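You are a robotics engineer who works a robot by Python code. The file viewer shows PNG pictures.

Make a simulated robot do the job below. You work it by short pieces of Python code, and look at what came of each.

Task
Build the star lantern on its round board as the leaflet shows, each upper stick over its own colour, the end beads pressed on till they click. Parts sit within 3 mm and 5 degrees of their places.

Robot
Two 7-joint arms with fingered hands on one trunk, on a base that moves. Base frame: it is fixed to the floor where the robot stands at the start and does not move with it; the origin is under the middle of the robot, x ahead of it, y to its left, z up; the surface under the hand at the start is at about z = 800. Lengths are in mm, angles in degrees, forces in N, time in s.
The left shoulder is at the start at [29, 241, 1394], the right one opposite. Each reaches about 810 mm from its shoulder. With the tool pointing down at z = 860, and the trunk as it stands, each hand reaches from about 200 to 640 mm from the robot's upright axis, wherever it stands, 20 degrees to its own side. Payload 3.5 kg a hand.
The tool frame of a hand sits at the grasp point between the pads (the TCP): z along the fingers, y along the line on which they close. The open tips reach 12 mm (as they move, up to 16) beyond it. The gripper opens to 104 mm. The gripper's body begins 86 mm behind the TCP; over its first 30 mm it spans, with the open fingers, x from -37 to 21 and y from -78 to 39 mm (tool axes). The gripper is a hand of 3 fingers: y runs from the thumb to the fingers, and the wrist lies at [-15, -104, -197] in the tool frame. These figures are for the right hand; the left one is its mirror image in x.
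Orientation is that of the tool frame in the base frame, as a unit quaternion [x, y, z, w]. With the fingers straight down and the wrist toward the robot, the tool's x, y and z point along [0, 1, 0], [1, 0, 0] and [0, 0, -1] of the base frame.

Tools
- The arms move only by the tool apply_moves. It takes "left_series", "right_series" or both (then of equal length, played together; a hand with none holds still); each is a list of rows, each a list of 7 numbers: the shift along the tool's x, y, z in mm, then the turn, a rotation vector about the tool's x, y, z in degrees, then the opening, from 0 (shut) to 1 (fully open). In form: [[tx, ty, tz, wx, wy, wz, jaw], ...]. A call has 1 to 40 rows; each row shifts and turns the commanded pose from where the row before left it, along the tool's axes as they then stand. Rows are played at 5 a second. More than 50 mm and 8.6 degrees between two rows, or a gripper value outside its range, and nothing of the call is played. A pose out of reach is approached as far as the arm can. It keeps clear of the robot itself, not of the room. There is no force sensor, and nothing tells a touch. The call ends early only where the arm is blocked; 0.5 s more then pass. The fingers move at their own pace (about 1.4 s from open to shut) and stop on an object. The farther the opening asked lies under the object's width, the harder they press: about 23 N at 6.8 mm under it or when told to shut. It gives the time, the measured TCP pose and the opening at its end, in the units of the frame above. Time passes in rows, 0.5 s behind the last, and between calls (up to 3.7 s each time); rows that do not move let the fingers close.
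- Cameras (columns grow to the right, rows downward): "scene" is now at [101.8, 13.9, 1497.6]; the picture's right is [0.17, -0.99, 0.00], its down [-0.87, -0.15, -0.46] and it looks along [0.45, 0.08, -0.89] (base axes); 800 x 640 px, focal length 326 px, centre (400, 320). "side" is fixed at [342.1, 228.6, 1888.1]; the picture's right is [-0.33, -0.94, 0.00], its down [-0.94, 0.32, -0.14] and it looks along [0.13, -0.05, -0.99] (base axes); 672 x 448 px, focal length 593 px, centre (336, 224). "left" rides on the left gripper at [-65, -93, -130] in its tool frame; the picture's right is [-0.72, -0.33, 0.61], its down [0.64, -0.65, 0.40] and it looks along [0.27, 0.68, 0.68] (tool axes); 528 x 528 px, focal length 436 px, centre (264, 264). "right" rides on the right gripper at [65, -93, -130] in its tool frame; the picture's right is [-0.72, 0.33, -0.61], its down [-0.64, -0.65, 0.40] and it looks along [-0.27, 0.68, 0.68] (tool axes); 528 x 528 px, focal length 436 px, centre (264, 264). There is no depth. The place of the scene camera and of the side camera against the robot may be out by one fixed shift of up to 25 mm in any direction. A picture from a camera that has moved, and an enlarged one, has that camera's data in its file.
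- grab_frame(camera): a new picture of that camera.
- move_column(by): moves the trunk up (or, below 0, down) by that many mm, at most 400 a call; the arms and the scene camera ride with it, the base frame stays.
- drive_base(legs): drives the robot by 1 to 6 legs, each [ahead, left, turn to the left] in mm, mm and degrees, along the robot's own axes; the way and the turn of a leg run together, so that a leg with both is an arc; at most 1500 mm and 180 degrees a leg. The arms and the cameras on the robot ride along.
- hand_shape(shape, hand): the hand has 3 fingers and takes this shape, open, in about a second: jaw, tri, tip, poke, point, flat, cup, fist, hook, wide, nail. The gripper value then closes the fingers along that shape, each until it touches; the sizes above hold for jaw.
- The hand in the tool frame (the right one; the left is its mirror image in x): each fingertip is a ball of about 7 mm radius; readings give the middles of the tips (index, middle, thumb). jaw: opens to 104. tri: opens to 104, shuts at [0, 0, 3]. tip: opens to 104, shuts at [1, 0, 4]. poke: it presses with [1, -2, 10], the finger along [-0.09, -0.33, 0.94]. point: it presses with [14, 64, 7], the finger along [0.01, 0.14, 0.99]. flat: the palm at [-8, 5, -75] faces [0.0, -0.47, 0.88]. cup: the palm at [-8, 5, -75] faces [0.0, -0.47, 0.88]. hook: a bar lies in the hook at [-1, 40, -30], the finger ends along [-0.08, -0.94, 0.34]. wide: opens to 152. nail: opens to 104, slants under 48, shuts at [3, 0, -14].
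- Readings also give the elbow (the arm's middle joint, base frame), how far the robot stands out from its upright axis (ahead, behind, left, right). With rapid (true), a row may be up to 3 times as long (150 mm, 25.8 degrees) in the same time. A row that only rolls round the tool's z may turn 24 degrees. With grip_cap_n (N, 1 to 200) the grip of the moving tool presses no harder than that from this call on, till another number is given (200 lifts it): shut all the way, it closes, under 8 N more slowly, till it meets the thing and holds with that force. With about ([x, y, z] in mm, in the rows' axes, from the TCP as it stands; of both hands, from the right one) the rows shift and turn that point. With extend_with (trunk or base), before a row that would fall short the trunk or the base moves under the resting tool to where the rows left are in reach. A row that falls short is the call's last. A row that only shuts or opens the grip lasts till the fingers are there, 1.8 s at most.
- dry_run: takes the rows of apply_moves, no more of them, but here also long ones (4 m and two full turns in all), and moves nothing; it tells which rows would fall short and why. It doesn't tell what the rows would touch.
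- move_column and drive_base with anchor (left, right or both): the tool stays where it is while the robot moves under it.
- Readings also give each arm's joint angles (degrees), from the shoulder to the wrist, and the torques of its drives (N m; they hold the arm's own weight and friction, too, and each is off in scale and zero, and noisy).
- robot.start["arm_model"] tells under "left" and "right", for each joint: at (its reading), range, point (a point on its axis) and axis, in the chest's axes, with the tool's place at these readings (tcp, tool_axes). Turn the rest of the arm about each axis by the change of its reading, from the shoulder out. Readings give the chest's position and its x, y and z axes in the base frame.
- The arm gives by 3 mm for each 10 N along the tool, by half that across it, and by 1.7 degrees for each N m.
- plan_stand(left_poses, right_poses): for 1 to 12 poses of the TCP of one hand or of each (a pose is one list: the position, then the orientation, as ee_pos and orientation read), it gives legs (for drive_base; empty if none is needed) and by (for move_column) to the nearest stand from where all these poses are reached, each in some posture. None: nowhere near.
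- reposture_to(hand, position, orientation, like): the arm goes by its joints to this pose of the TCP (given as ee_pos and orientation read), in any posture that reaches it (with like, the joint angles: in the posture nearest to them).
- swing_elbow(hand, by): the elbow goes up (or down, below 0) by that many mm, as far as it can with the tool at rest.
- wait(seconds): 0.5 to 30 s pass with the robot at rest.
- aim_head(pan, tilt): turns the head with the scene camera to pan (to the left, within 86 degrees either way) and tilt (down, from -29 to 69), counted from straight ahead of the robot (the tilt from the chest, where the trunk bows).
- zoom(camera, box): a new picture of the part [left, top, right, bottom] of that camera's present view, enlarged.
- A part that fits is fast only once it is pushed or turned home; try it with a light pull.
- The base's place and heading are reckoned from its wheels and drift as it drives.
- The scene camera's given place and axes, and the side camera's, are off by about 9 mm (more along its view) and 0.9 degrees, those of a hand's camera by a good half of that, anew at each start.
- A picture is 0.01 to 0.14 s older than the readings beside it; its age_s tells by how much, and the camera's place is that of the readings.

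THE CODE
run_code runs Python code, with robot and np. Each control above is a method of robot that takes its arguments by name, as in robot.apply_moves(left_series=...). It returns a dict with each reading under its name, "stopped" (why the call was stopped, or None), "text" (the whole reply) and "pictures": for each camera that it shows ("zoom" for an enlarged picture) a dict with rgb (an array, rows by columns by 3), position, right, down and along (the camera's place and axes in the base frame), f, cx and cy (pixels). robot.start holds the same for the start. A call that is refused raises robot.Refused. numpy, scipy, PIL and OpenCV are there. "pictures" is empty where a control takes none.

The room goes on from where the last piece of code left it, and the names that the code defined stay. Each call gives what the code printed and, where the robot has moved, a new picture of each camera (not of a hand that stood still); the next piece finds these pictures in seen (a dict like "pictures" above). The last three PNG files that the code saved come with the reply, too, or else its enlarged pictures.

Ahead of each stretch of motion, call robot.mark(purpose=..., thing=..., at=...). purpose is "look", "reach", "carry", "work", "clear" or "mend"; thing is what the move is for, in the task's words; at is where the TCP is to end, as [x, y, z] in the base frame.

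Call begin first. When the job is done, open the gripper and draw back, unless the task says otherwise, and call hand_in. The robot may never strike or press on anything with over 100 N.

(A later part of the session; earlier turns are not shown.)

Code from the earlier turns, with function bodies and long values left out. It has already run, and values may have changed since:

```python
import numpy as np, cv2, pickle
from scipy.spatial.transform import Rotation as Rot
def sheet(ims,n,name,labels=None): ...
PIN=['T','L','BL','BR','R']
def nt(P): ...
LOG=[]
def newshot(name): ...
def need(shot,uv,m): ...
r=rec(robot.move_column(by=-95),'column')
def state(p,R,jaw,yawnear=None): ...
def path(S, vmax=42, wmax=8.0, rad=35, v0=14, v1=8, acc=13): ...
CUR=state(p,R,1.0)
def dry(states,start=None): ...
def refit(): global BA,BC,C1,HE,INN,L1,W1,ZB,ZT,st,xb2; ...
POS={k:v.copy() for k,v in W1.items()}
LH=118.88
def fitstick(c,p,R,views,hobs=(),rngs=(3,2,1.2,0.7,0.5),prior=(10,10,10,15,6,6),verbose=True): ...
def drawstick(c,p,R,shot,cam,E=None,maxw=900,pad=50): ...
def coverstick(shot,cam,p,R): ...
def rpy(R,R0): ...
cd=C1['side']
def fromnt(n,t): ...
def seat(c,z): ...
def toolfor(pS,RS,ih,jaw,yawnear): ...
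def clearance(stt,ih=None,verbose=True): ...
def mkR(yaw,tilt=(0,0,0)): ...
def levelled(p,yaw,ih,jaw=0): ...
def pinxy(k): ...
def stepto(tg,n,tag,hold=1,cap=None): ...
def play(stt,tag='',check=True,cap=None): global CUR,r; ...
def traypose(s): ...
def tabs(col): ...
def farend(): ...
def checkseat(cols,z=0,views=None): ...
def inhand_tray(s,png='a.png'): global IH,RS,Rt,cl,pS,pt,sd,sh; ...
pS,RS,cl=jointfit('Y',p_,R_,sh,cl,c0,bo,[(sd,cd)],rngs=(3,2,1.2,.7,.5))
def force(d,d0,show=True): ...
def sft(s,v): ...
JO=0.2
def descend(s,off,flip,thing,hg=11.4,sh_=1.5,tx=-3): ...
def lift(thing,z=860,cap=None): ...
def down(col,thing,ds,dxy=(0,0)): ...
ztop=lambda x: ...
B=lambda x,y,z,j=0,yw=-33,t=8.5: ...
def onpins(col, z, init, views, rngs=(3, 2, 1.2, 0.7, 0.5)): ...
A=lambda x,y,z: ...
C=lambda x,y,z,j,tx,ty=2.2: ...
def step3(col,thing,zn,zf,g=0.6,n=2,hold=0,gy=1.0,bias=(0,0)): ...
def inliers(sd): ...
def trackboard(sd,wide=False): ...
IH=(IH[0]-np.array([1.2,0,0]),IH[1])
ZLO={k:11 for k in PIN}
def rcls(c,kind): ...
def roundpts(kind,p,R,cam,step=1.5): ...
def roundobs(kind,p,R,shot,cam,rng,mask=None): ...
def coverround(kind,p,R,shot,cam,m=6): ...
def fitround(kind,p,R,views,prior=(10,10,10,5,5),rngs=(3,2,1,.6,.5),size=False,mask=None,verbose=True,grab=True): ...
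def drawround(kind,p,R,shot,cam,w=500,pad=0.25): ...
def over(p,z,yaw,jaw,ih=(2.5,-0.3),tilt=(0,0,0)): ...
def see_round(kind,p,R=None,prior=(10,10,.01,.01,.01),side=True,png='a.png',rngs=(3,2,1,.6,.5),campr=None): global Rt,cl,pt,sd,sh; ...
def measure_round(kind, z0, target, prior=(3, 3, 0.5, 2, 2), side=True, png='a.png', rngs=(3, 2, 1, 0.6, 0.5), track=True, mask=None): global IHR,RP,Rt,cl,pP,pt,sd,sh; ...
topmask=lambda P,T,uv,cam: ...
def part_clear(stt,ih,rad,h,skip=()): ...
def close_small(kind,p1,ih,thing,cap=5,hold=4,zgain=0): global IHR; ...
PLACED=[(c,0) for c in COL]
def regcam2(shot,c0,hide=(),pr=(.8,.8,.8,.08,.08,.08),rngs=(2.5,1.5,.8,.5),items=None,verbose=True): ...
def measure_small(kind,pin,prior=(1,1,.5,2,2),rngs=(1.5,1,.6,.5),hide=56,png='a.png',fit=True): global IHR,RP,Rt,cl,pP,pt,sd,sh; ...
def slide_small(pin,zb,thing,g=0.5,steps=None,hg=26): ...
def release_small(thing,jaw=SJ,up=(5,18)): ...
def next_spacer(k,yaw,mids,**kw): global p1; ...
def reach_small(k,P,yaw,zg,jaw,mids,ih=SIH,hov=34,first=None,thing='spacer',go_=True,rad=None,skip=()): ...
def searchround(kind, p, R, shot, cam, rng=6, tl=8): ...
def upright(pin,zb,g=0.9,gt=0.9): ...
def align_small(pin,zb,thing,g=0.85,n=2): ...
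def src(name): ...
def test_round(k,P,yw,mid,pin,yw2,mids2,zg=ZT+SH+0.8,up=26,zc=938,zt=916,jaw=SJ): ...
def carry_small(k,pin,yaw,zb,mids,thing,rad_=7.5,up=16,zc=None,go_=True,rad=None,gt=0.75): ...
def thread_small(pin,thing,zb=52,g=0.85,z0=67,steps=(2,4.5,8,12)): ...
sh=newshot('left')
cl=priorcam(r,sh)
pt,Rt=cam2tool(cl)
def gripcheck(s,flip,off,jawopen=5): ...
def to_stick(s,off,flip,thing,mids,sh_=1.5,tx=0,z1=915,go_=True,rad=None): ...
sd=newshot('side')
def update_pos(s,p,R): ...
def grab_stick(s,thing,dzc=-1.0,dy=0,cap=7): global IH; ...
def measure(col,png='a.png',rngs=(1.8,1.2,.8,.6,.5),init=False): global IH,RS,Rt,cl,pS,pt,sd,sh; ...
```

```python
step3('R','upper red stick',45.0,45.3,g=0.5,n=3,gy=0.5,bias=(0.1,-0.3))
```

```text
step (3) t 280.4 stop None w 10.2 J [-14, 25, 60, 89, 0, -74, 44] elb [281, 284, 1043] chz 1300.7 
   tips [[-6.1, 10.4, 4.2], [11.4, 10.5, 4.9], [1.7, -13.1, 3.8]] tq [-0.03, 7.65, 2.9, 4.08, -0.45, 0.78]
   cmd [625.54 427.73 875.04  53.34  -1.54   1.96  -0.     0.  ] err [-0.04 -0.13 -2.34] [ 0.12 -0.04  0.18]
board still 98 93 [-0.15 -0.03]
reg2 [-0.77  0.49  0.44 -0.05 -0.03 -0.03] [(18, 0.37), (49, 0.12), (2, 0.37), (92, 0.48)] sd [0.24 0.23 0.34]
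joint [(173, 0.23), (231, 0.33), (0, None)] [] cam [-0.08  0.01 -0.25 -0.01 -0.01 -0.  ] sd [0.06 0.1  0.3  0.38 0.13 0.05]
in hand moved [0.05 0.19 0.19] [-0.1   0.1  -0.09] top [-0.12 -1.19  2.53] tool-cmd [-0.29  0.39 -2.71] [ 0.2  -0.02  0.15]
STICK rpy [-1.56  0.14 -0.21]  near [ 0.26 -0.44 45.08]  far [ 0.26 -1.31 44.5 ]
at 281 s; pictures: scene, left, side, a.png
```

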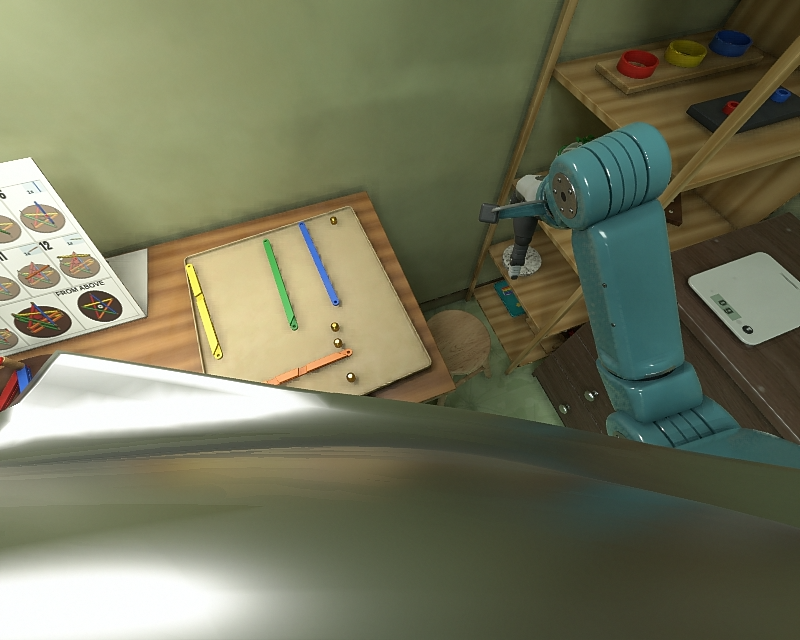

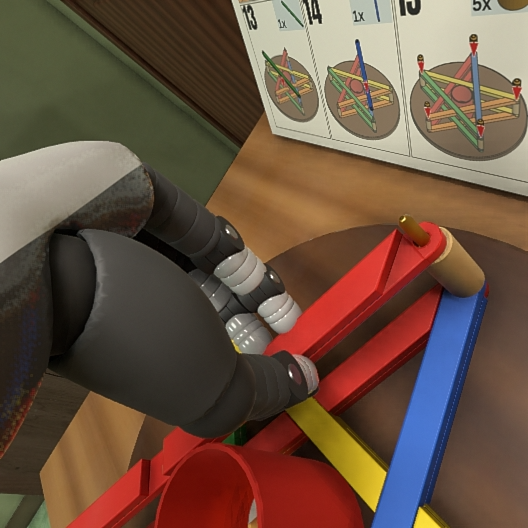

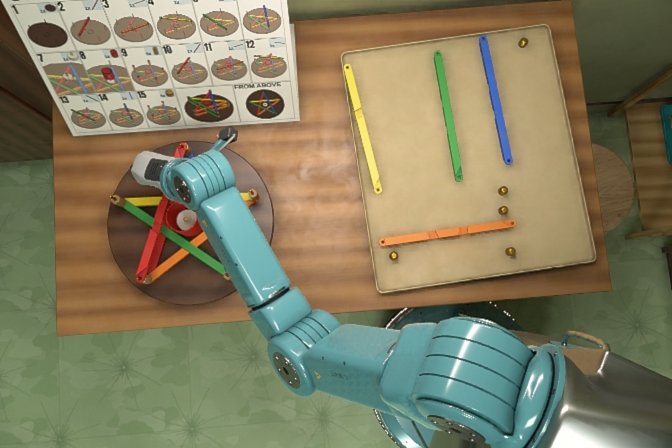

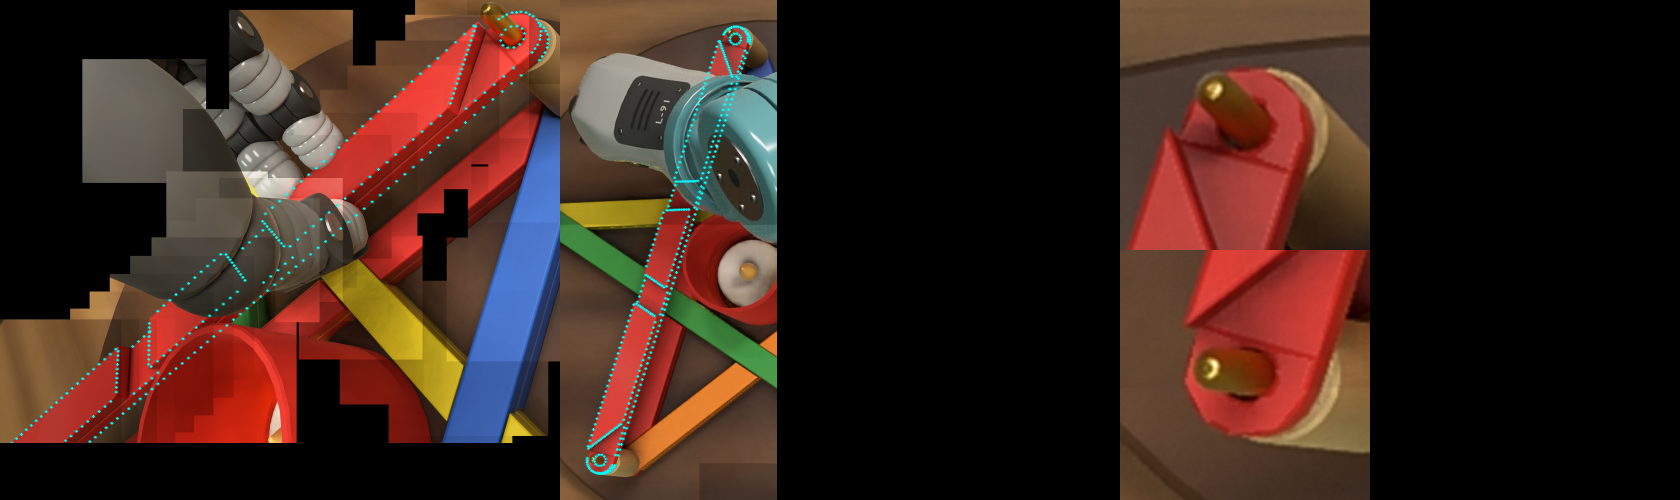

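```python
def release_stick(col,thing,jaw=JO,up=(5,18)):
    release_small(thing,jaw=jaw,up=up); PLACED.append((col,45))
release_stick('R','upper red stick'); ZLO['T']=ZLO['BL']=52
for mids in ([(540,200,915,25),(470,20,895,0)],[(540,200,915,25),(480,-20,890,-5)]):
    stt=to_stick('O2',-56,0,'upper orange stick',mids,sh_=0.5,go_=False)
    if 'every row' in dry(stt): to_stick('O2',-56,0,'upper orange stick',mids,sh_=0.5); break
```

```text
let go (3) t 282.4 stop None w 20.5 J [-14, 26, 61, 92, 1, -77, 44] elb [282, 288, 1044] chz 1300.7 
   tips [[-6.0, 17.1, 4.2], [12.4, 17.1, 4.0], [0.1, -17.9, 3.5]] tq [-0.19, 7.94, 3.46, 4.7, -0.44, 0.68]
   cmd [625.54 427.73 893.04  53.34  -1.54   1.96  -0.     0.2 ] err [-1.34 -0.43 -0.94] [-0.03 -0.11 -0.04]
{'R': 25} 18 every row is in reach [370.82 -57.54 828.95 -11.5    0.     0.     0.     0.2 ]
{'R': 25} 18 every row is in reach [370.82 -57.54 828.95 -11.5    0.     0.     0.     0.2 ]
toO2 (18) t 286.3 stop None w 20.5 J [-21, 13, -25, 125, -33, -79, 62] elb [188, 244, 1018] chz 1301.1 
   tips [[-6.0, 17.5, 3.9], [12.4, 17.1, 4.0], [0.1, -17.9, 3.5]] tq [-0.12, 0.18, 0.44, 5.02, -0.41, 0.61]
   cmd [370.82 -57.54 828.95 -11.5    0.     0.     0.     0.2 ] err [-0.02 -2.56 -2.05] [-0.16  0.02 -0.06]
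tray ['Y1n', 'G1f', 'B2n', 'O2n'] [-0.45  0.97 -0.03  0.07 -0.01  0.03] tool-cmd [ 0.15 -1.56 -2.92] [-0.17 -0.03 -0.07]
at 286 s; pictures: scene, left, side, 4877_zoom.png, 4878_zoom.png, 4879_zoom.png
```

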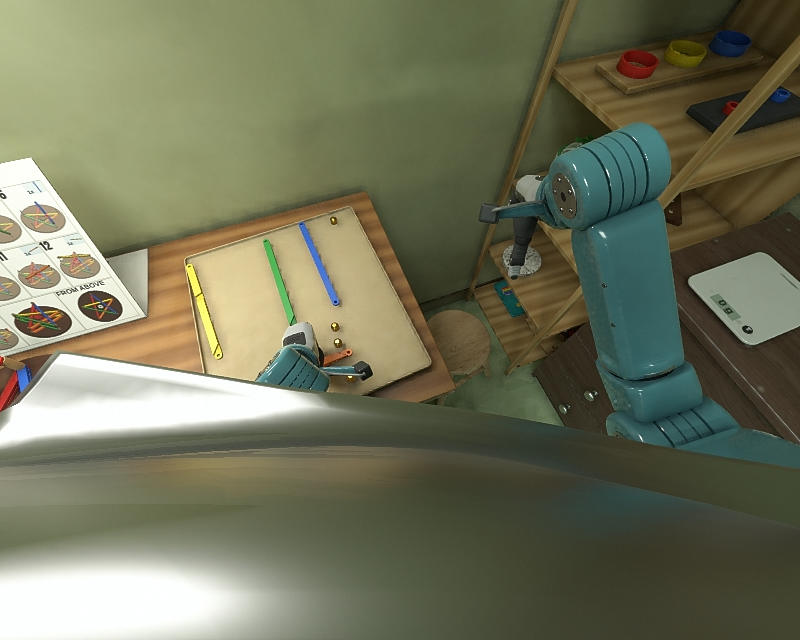

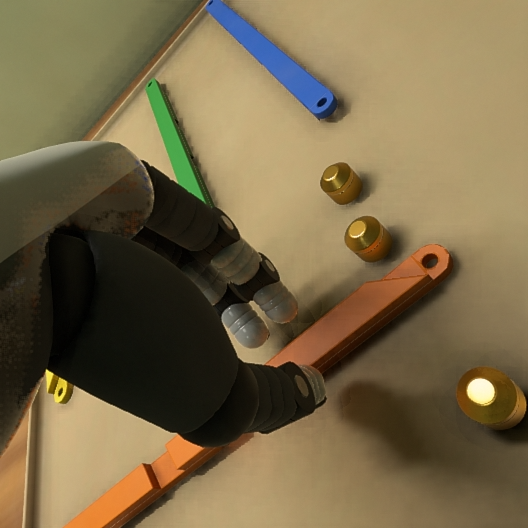

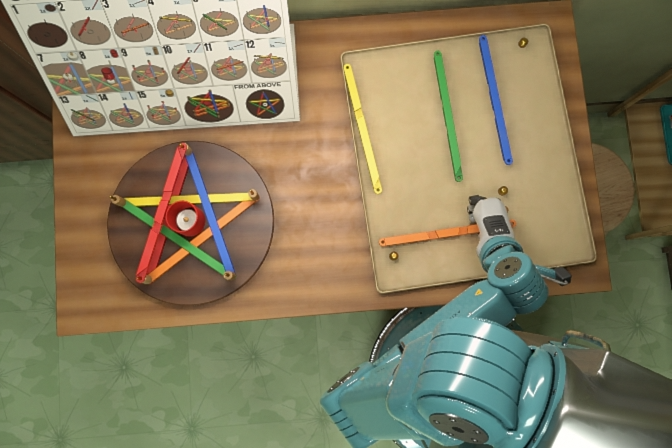

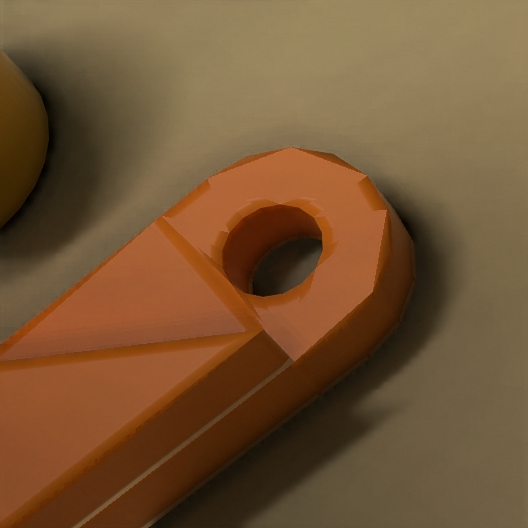

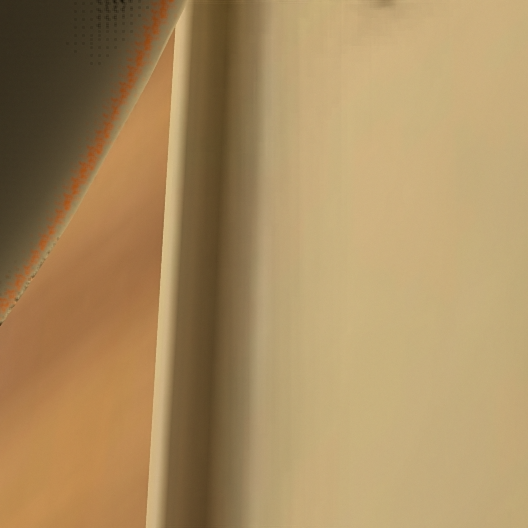

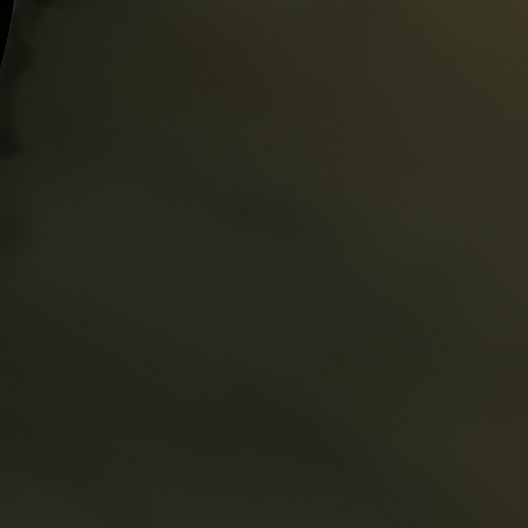

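```python
for k in ['S1','S2','S3','S4','S5']: POS.pop(k,None)
def check_tray_stick(s,upd=True):
    global sd
    p0,R0=traypose(s); coverstick(sh,cl,p0,R0); sd=newshot('side'); coverstick(sd,cd,p0,R0)
    p1_,R1_,E=fitstick(s[0],p0,R0,[(sh,cl),(sd,cd)],rngs=(2.5,1.5,1,.6,.5),prior=(3,3,.05,.02,.02,1),verbose=True)
    print(s,'moved',R0.T@(p1_-p0),rpy(R1_,R0),'TCP in stick',R1_.T@(pt-p1_))
    if upd: update_pos(s,p1_,R1_)
    return [drawstick(s[0],p1_,R1_,sh,cl,maxw=600),drawstick(s[0],p1_,R1_,sd,cd,maxw=500)]
ims=check_tray_stick('O2')
trackboard(sd); 
for c,z in PLACED: coverstick(sd,cd,*seat(c,ZB+z))
checkseat('OYGB'); checkseat('R',45)
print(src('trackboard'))
tiles=[]
for k in PIN:
    P=np.r_[pinxy(k),ZB+66]; need(sd,cd.proj(P),70); tiles.append(sd.crop(cd.proj(P),50,2.5,cd.proj(P[None])))
sheet(tiles,5,'a.png')
```

```text
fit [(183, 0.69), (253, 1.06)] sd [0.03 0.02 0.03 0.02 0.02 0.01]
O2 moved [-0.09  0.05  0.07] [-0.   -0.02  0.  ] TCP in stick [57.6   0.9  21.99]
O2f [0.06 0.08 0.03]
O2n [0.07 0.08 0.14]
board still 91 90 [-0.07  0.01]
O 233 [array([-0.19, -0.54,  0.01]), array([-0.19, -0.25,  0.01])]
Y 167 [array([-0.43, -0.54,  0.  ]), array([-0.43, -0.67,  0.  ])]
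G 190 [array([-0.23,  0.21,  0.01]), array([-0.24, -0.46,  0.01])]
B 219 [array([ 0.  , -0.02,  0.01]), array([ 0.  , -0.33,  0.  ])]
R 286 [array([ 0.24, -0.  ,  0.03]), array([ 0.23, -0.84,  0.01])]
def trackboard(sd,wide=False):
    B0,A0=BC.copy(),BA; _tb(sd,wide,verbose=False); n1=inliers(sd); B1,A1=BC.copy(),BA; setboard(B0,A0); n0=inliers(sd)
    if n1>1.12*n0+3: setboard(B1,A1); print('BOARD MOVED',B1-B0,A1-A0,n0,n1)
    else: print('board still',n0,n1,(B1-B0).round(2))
at 286 s; pictures: a.png
```

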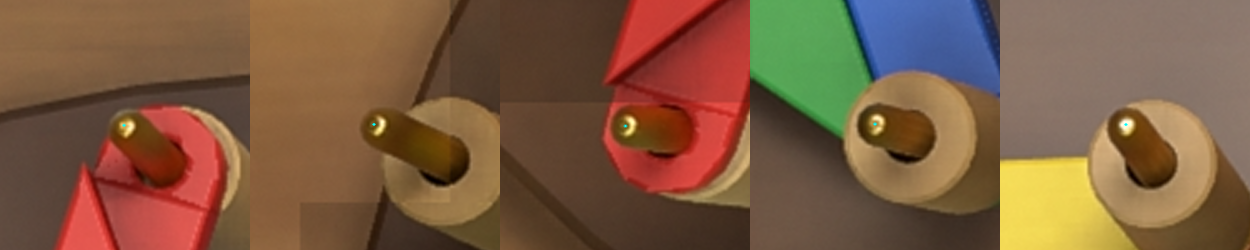

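```python
descend('O2',-56,0,'upper orange stick',hg=11.2,sh_=0.5,tx=0); force(LOG[-1],LOG[-2])
```

```text
down (4) t 287.2 stop None w 20.6 J [-22, 13, -25, 123, -33, -77, 64] elb [188, 242, 1020] chz 1301.2 
   tips [[-6.0, 17.5, 3.9], [12.4, 17.1, 4.0], [0.1, -17.9, 3.5]] tq [-0.16, 0.19, 0.18, 4.08, -0.25, 0.25]
   cmd [370.74 -55.89 818.07 -11.57   0.17   0.03  -0.     0.2 ] err [ 0.66 -2.41 -0.77] [-0.27 -0.26 -0.13]
tray ['Y1n', 'G1f', 'B2n', 'O2n'] [0.26 0.45 0.57 0.04 0.01 0.05] tool-cmd [ 1.29 -1.97 -1.76] [-0.33 -0.25 -0.17]
TCP in stick frame [56.17  1.71 12.36] want [56.   0.5 11.2]
force on hand [ 0.33 -0.91  1.82] sd [0.75 0.59 1.23] res [ 0.82 -0.19 -0.24 -0.12  0.01 -0.05 -0.05]
at 287 s; pictures: scene, left, side, 4921_zoom.png, 4922_zoom.png, 4923_zoom.png
```

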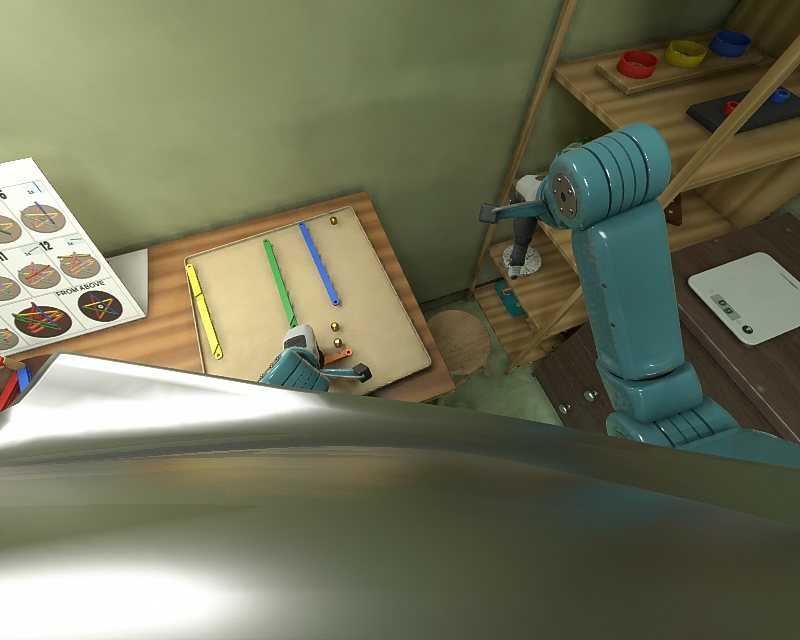

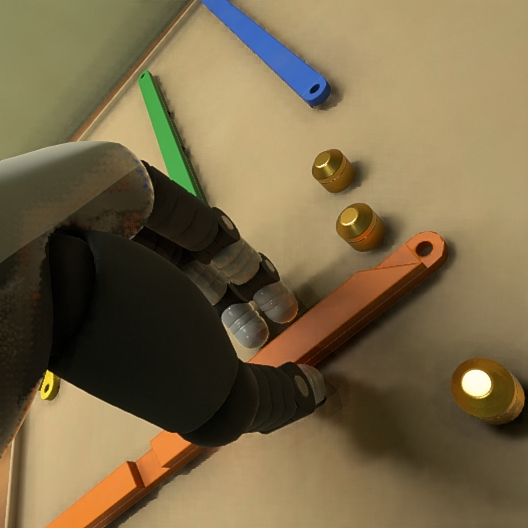

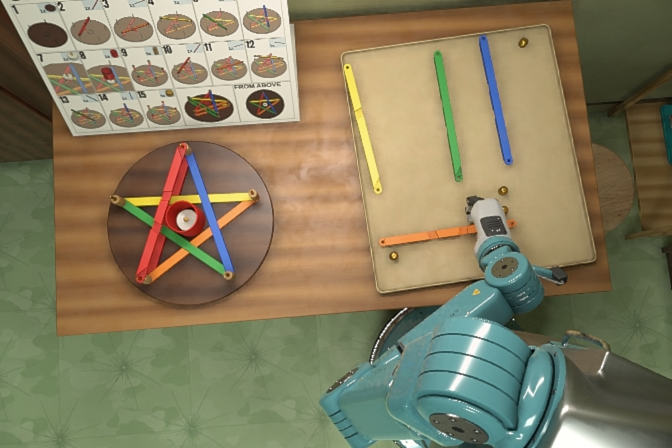

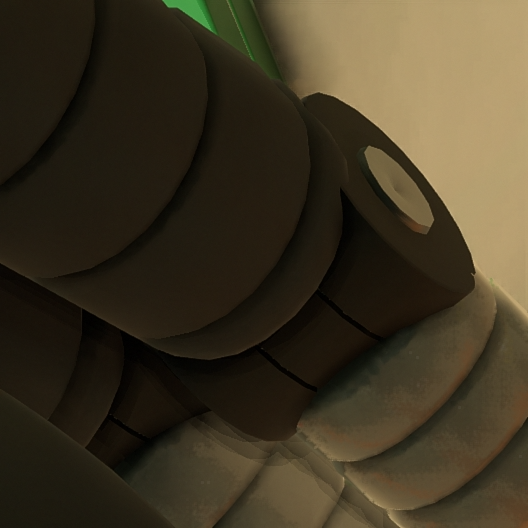

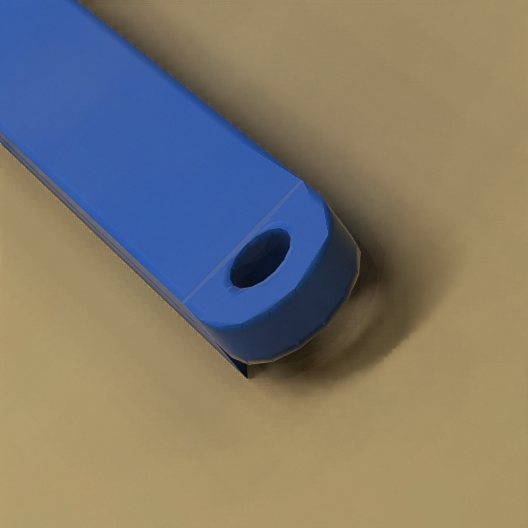

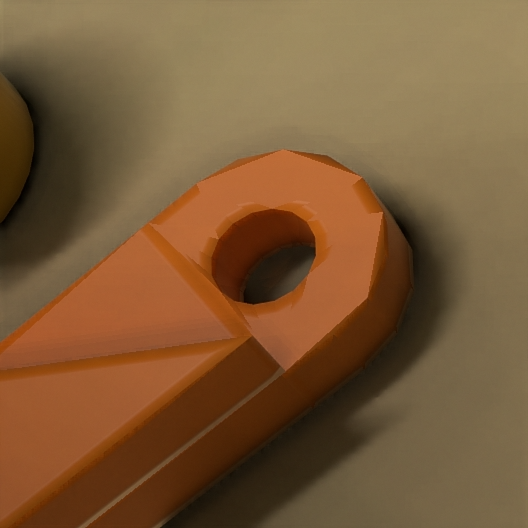

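```python
grab_stick('O2','upper orange stick',dzc=-0.5,dy=-0.6)
assert abs(r['left_fingertips'][2][1])>11
```

```text
close (4) t 288.6 stop None w 14.0 J [-22, 13, -25, 123, -33, -77, 64] elb [184, 244, 1022] chz 1301.1 
   tips [[-6.3, 12.7, 4.3], [11.0, 13.0, 3.7], [-0.5, -12.1, 2.0]] tq [-0.12, 0.62, -0.07, 4.26, -0.33, 0.35]
   cmd [370.16 -55.77 817.57 -11.57   0.17   0.03  -0.     0.  ] err [ 1.04 -1.73 -0.67] [-0.27 -0.26 -0.13]
force on hand [-0.22  0.36 -0.31] sd [0.75 0.59 1.23] res [-0.23  0.48 -0.28 -0.01 -0.04 -0.    0.04]
at 289 s; pictures: scene, left, side
```

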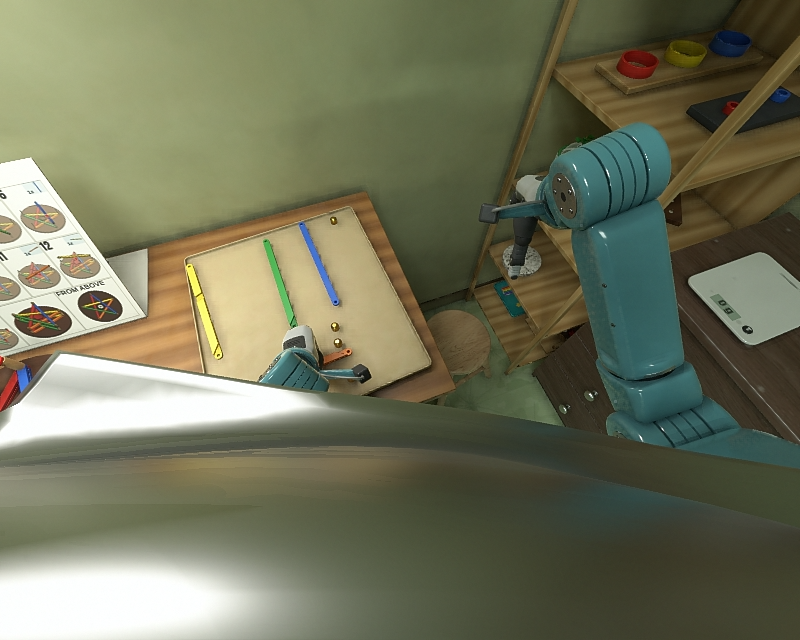

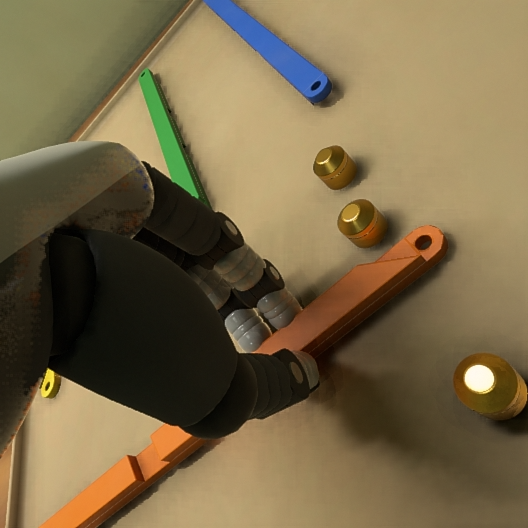

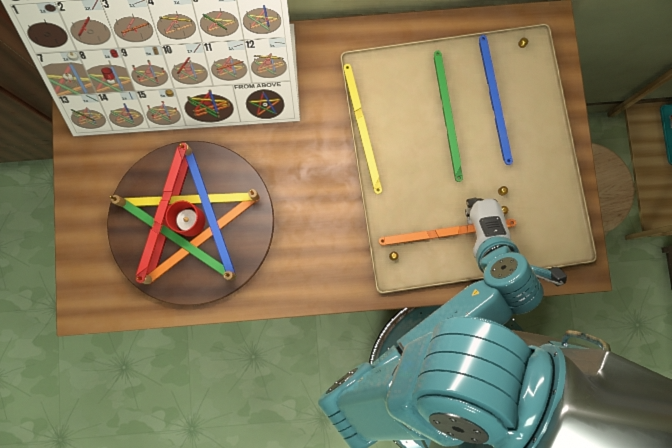

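```python
lift('upper orange stick',856,cap=9)
for e in 'fn': POS.pop('O2'+e,None)
inhand_tray('O2'); print(IH[0])
tg=toolfor(*seat('O',ZB+71),IH,0,19); print(nt(CUR[:3]),nt(tg[:3]),tg, tabs('O'), farend())
```

```text
lift (5) t 290.0 stop None w 12.0 J [-22, 12, -25, 131, -32, -83, 59] elb [184, 243, 1020] chz 1301.1 
   tips [[-6.5, 11.7, 3.8], [11.0, 13.0, 3.7], [-0.5, -12.1, 2.0]] tq [0.3, -0.01, -0.01, 4.82, -0.59, 0.46]
   cmd [370.16 -55.77 856.   -11.57   0.17   0.03  -0.     0.  ] err [ 1.14 -1.43  0.1 ] [-0.27 -0.26 -0.13]
init [-3.  -0.5  1.   0. ] 147
joint [(191, 0.31), (268, 0.33), (0, None), (4, 0.51), (4, 0.8), (4, 0.47)] [(0, 1), (1, -1), (1, 1)] cam [-0.05  0.44 -0.06 -0.03 -0.    0.  ] sd [0.09 0.07 0.47 0.3  0.12 0.03]
in hand moved [-1.66  0.7   3.13] [-2.41 -3.24  0.27] top at grip [-0.12  0.35  2.23]
[54.56 -0.34 15.12]
[372.2   39.87 856.  ] [428.81 486.58 898.08] [538.15 362.   898.08  18.49  -2.56   3.03  -0.07   0.  ] {-1: array([-118.88,    0.  ,    5.  ]), 1: array([118.88,   0.  ,   0.  ])} -1
at 290 s; pictures: scene, left, side, a.png
```

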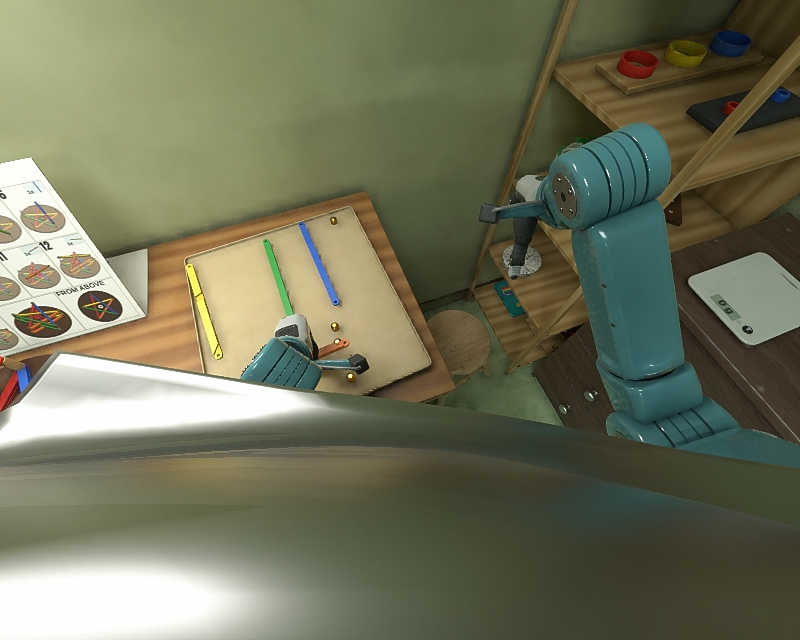

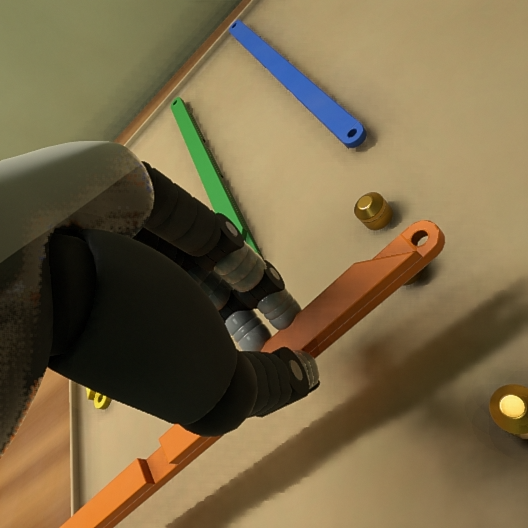

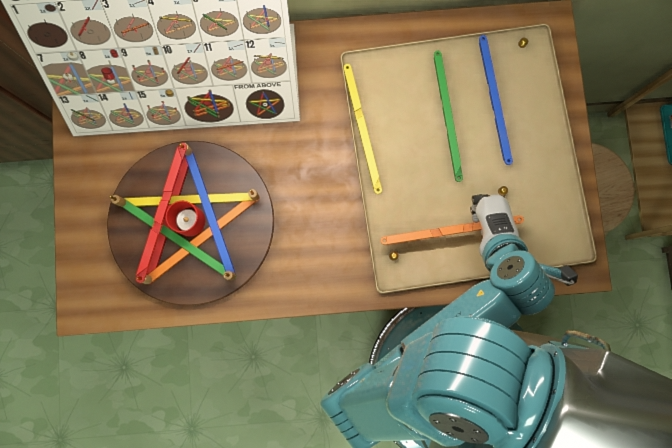

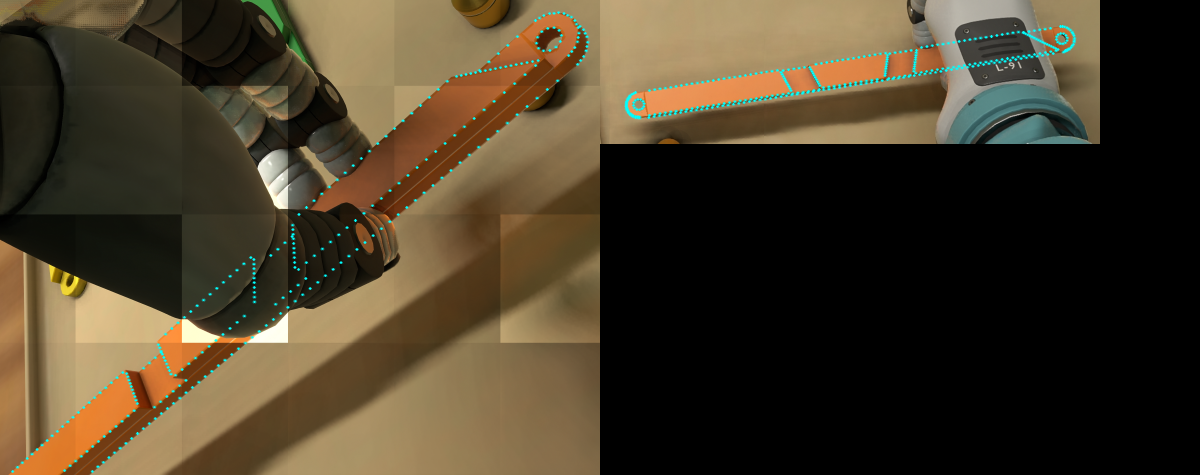

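```python
def plan_carry(col,Y,zst,mids,zc=920,rad=None,z1=895):
    tg=toolfor(*seat(col,zst),IH,0,Y); up=tg.copy(); up[2]=max(zc,tg[2]+12)
    S=([levelled([*CUR[:2],min(z1,zc)],CUR[3],IH)] if z1 else [])+[levelled([*fromnt(m[0],m[1]),m[3] if len(m)>3 else zc],m[2],IH) for m in mids]+[up,tg]
    stt=path([CUR]+S,rad=rad or ([25] if z1 else [])+[80]*len(mids)+[20]); clearance(stt,IH); tx=dry(stt); print(len(stt),tg,tx); return stt
for mids,z1 in (([(450,100,-5,915),(470,280,10)],0),([(480,100,-5,915),(480,280,10)],0)):
    stt=plan_carry('O',19,ZB+72,mids,zc=926,z1=z1)
    if 'every row' in dry(stt): break
else: raise RuntimeError
b=clearance(stt,IH); assert min(b.values())>3
robot.mark(purpose="carry",thing='upper orange stick',at=list(stt[-1][:3])); play(stt,'carryO2'); measure('O')
```

```text
clear {'BL': 4, 'R': 4, 'D1': 24, 'D3': 30, 'shade': 12}
15 [538.15 362.   899.08  18.49  -2.56   3.03  -0.07   0.  ] every row is in reach

clear {'BL': 4, 'R': 4, 'D1': 24, 'D3': 30, 'shade': 12}
carryO2 (15) t 293.4 stop None w 10.1 J [-48, 17, 54, 117, 24, -57, 35] elb [153, 358, 1110] chz 1298.9 
   tips [[-6.5, 11.7, 3.8], [10.9, 12.1, 4.0], [-0.4, -13.4, 3.1]] tq [-3.56, 3.53, 4.72, 3.16, -0.38, 0.94]
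   cmd [538.15 362.   899.08  18.49  -2.56   3.03  -0.07   0.  ] err [ 0.25  0.8  -1.48] [-0.22 -0.03  0.06]
board still 42 30 [-0.79 -0.92]
reg2 [ 0.5   0.27  0.7   0.   -0.   -0.01] [(40, 0.29), (94, 0.23), (47, 0.59), (28, 0.16), (147, 0.49), (99, 0.48)] sd [0.25 0.18 0.25]
joint [(181, 0.48), (212, 0.52), (0, None), (4, 0.21), (4, 1.62), (4, 0.14)] [(0, 1), (1, -1), (1, 1)] cam [-0.22 -0.18 -0.11  0.   -0.03  0.01] sd [0.06 0.08 0.31 0.41 0.12 0.03]
in hand moved [-0.24 -0.89  1.52] [ 4.11 -1.16  0.55] top [-0.2  -0.72  2.65] tool-cmd [ 1.05  0.77 -2.29] [-0.2  -0.    0.05]
STICK rpy [ 4.31 -1.16  0.49]  near [-0.26  1.44 70.58]  far [-0.3  -0.78 70.68]
at 293 s; pictures: scene, left, side, a.png
```

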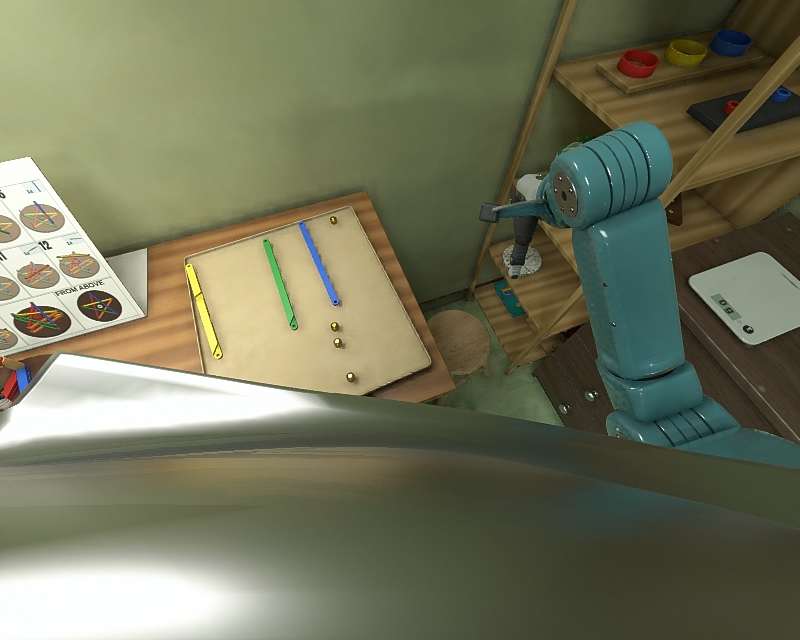

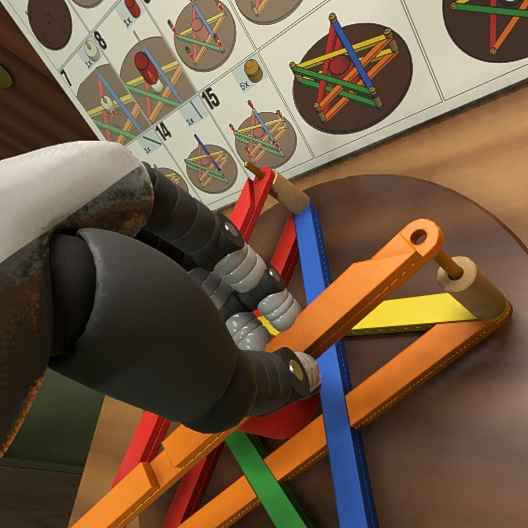

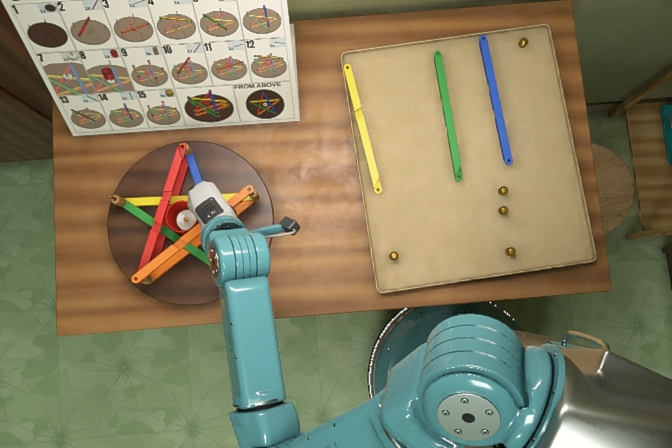

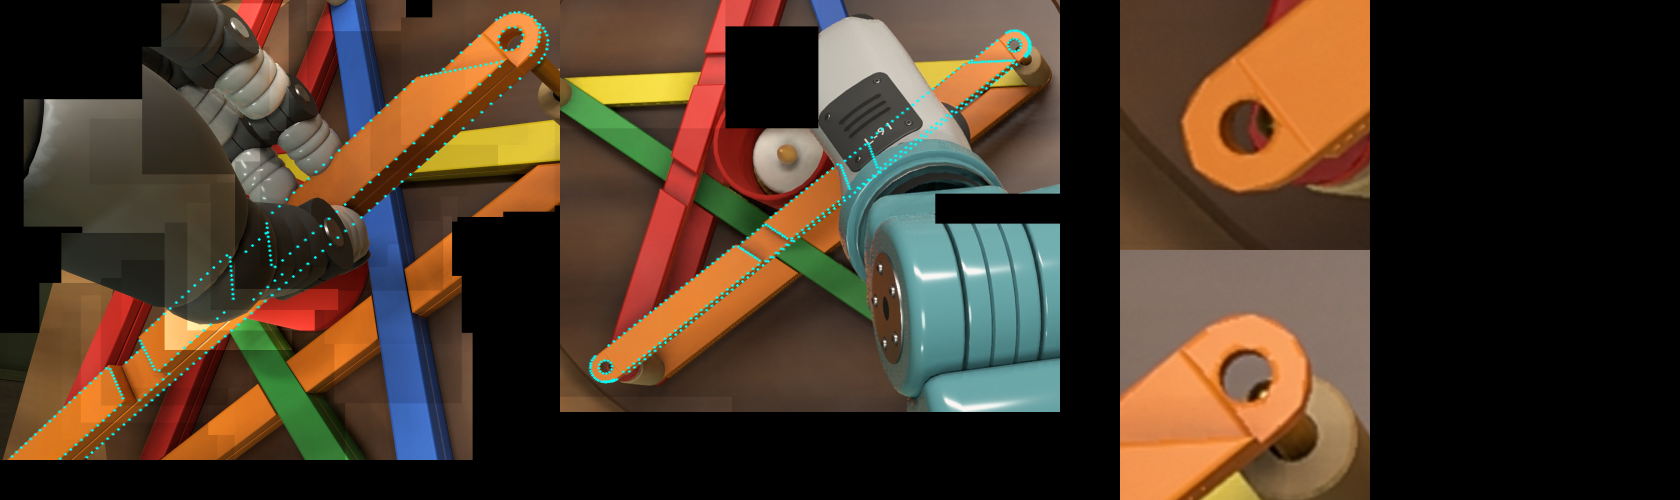

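```python
def step4(col,thing,zn,zf,g=0.7,gr=0.8,gy=1.0,gp=1.0,n=2,bias=(0,0),hold=0,meas=True):
    tb=tabs(col); sf=farend(); p0,R0=seat(col,ZB); z={sf:zf,-sf:zn}; e=rpy(RS,R0)
    pit=-np.degrees(((z[1]-tb[1][2])-(z[-1]-tb[-1][2]))/(2*LH))
    R1=R0@Rot.from_rotvec([e[0]*(1-gr),e[1]+(pit-e[1])*gp,e[2]*(1-gy)],degrees=True).as_matrix()
    xg=(RS.T@(pt-pS))[0]; w={1:(LH+xg)/(2*LH),-1:(LH-xg)/(2*LH)}
    cur=sum(w[s]*(R0.T@(pS+RS@tb[s]-p0)-[s*LH,0,0]) for s in (-1,1)); want=np.r_[cur[:2]+g*(np.array(bias,float)-cur[:2]),sum(w[s]*z[s] for s in (-1,1))]
    p1=p0+R0@(want+[xg,0,0])-R1@sum(w[s]*tb[s] for s in (-1,1))
    dR=R1@RS.T; tg=state(p1+dR@(pt-pS)+(CUR[:3]-pt),dR@mkR(CUR[3],CUR[4:7]),0,CUR[3])
    robot.mark(purpose="carry",thing=thing,at=list(tg[:3])); stepto(tg,n,'step',hold=hold)
    return measure(col) if meas else None
step4('O','upper orange stick',66.3,67.2,g=0.7,gr=0.85,n=2)
```

```text
step (2) t 294.2 stop None w 10.0 J [-48, 20, 55, 115, 28, -60, 35] elb [164, 365, 1116] chz 1298.9 
   tips [[-6.5, 11.7, 3.8], [10.9, 12.1, 4.0], [-0.4, -13.4, 3.1]] tq [-3.52, 3.74, 5.06, 3.35, -0.35, 0.61]
   cmd [538.34 361.83 894.99  17.96   1.09   3.17   0.03   0.  ] err [-0.54 -0.53 -0.89] [-0.17 -0.15 -0.14]
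board still 45 29 [-0.63 -0.15]
reg2 [-0.87  0.1   0.96  0.    0.02 -0.06] [(38, 0.59), (85, 0.27), (33, 0.45), (32, 0.18), (151, 0.45), (107, 0.51)] sd [0.26 0.21 0.25]
joint [(174, 0.41), (205, 0.52), (0, None), (4, 0.17), (4, 1.07), (4, 0.29)] [(0, 1), (1, -1), (1, 1)] cam [-0.16 -0.11 -0.17  0.   -0.03  0.02] sd [0.06 0.1  0.32 0.42 0.12 0.04]
in hand moved [ 0.03 -0.21 -0.53] [ 0.55  0.02 -0.05] top [-0.17 -1.08  2.14] tool-cmd [ 0.13  0.25 -1.44] [-0.12 -0.17 -0.23]
STICK rpy [ 1.14 -1.13  0.24]  near [ 0.16 -0.78 67.82]  far [ 0.11 -1.82 68.13]
at 294 s; pictures: scene, left, side, a.png
```

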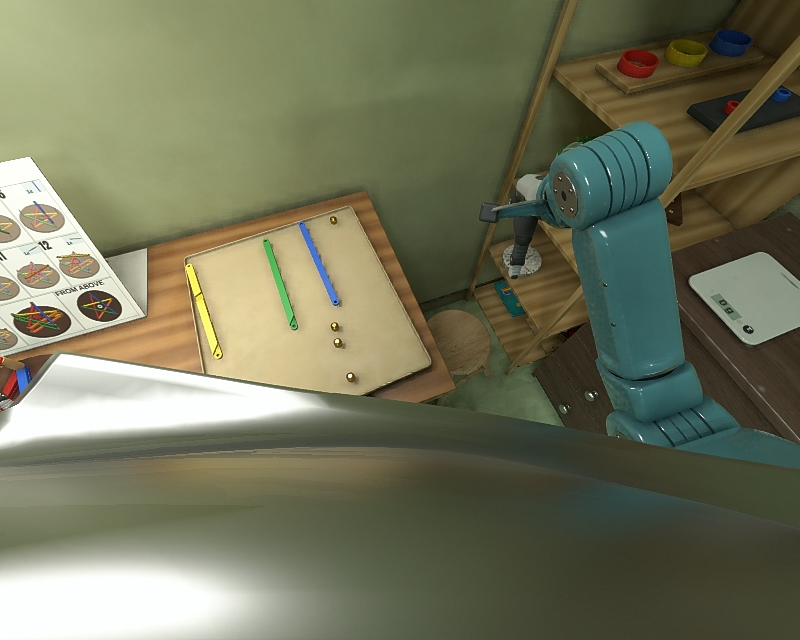

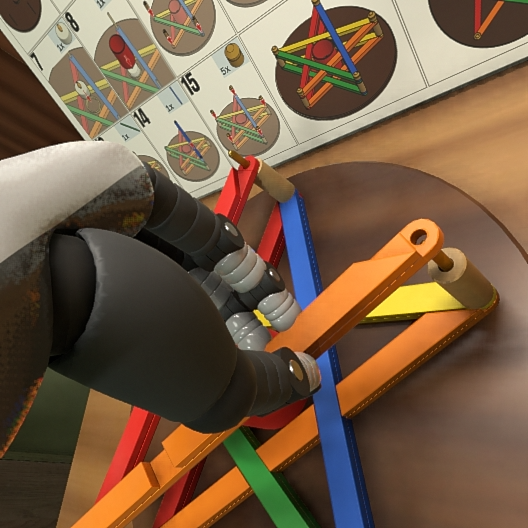

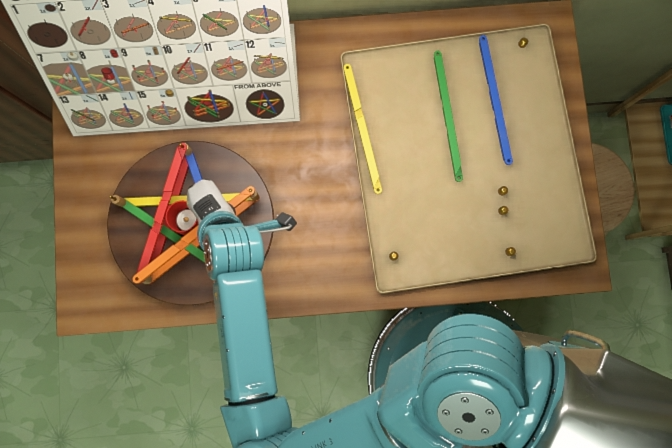

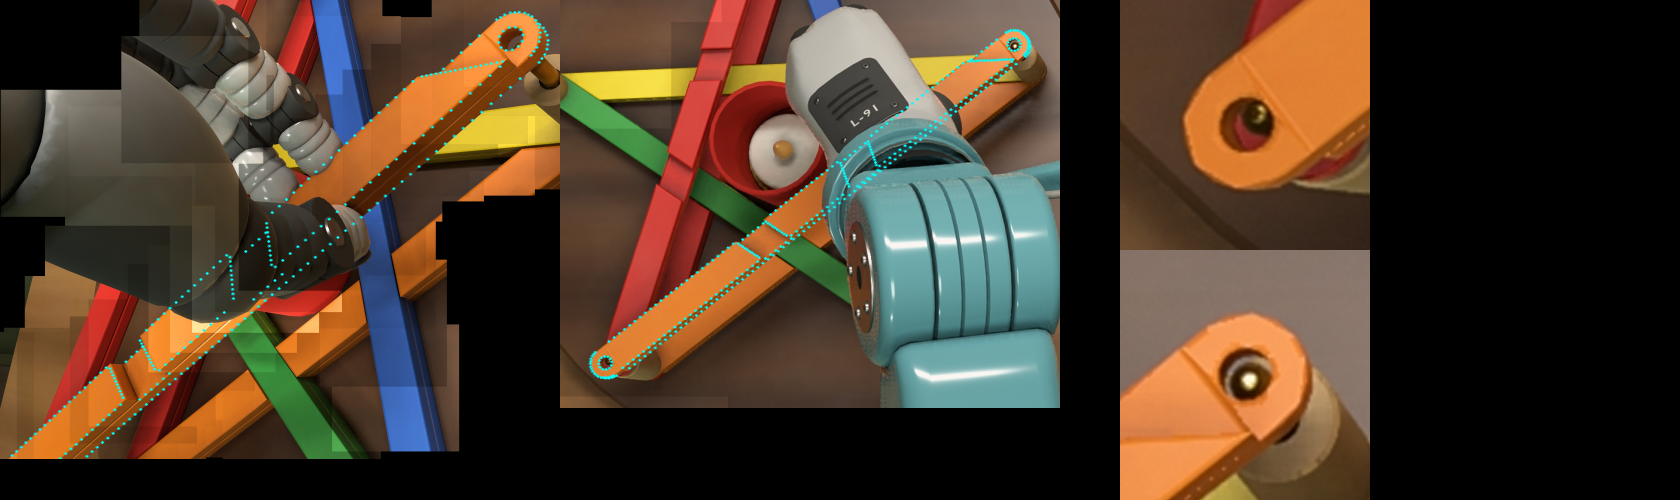

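```python
step4('O','upper orange stick',62.0,63.2,g=0.8,gr=0.7,n=3,bias=(-0.1,0))
```

```text
step (3) t 295.1 stop None w 10.0 J [-48, 21, 54, 114, 28, -59, 34] elb [165, 367, 1115] chz 1298.9 
   tips [[-4.6, 12.2, 4.0], [10.9, 12.1, 4.0], [0.0, -12.3, 3.6]] tq [-4.29, 4.36, 5.01, 3.09, -0.22, 0.81]
   cmd [539.24 362.29 889.4   17.73   1.89   3.37   0.06   0.  ] err [-1.04 -1.69 -0.7 ] [-0.26 -0.16  0.01]
board still 41 32 [-0.76 -0.37]
reg2 [-0.51  0.83  0.38  0.01 -0.05 -0.05] [(39, 0.8), (81, 0.31), (36, 0.64), (29, 0.14), (149, 0.43), (114, 0.5)] sd [0.25 0.2  0.23]
joint [(179, 0.51), (204, 0.51), (0, None), (4, 0.83)] [(1, -1)] cam [-0.2  -0.14 -0.15  0.   -0.03  0.01] sd [0.07 0.09 0.3  0.42 0.14 0.04]
in hand moved [ 0.1  -0.11 -0.4 ] [0.48 1.08 0.7 ] top [-0.16 -0.55  2.75] tool-cmd [-1.08  0.36 -1.13] [-0.25 -0.27 -0.02]
STICK rpy [0.93 0.05 0.49]  near [-0.57 -0.15 60.62]  far [-0.56 -2.28 65.81]
at 295 s; pictures: scene, left, side, a.png
```

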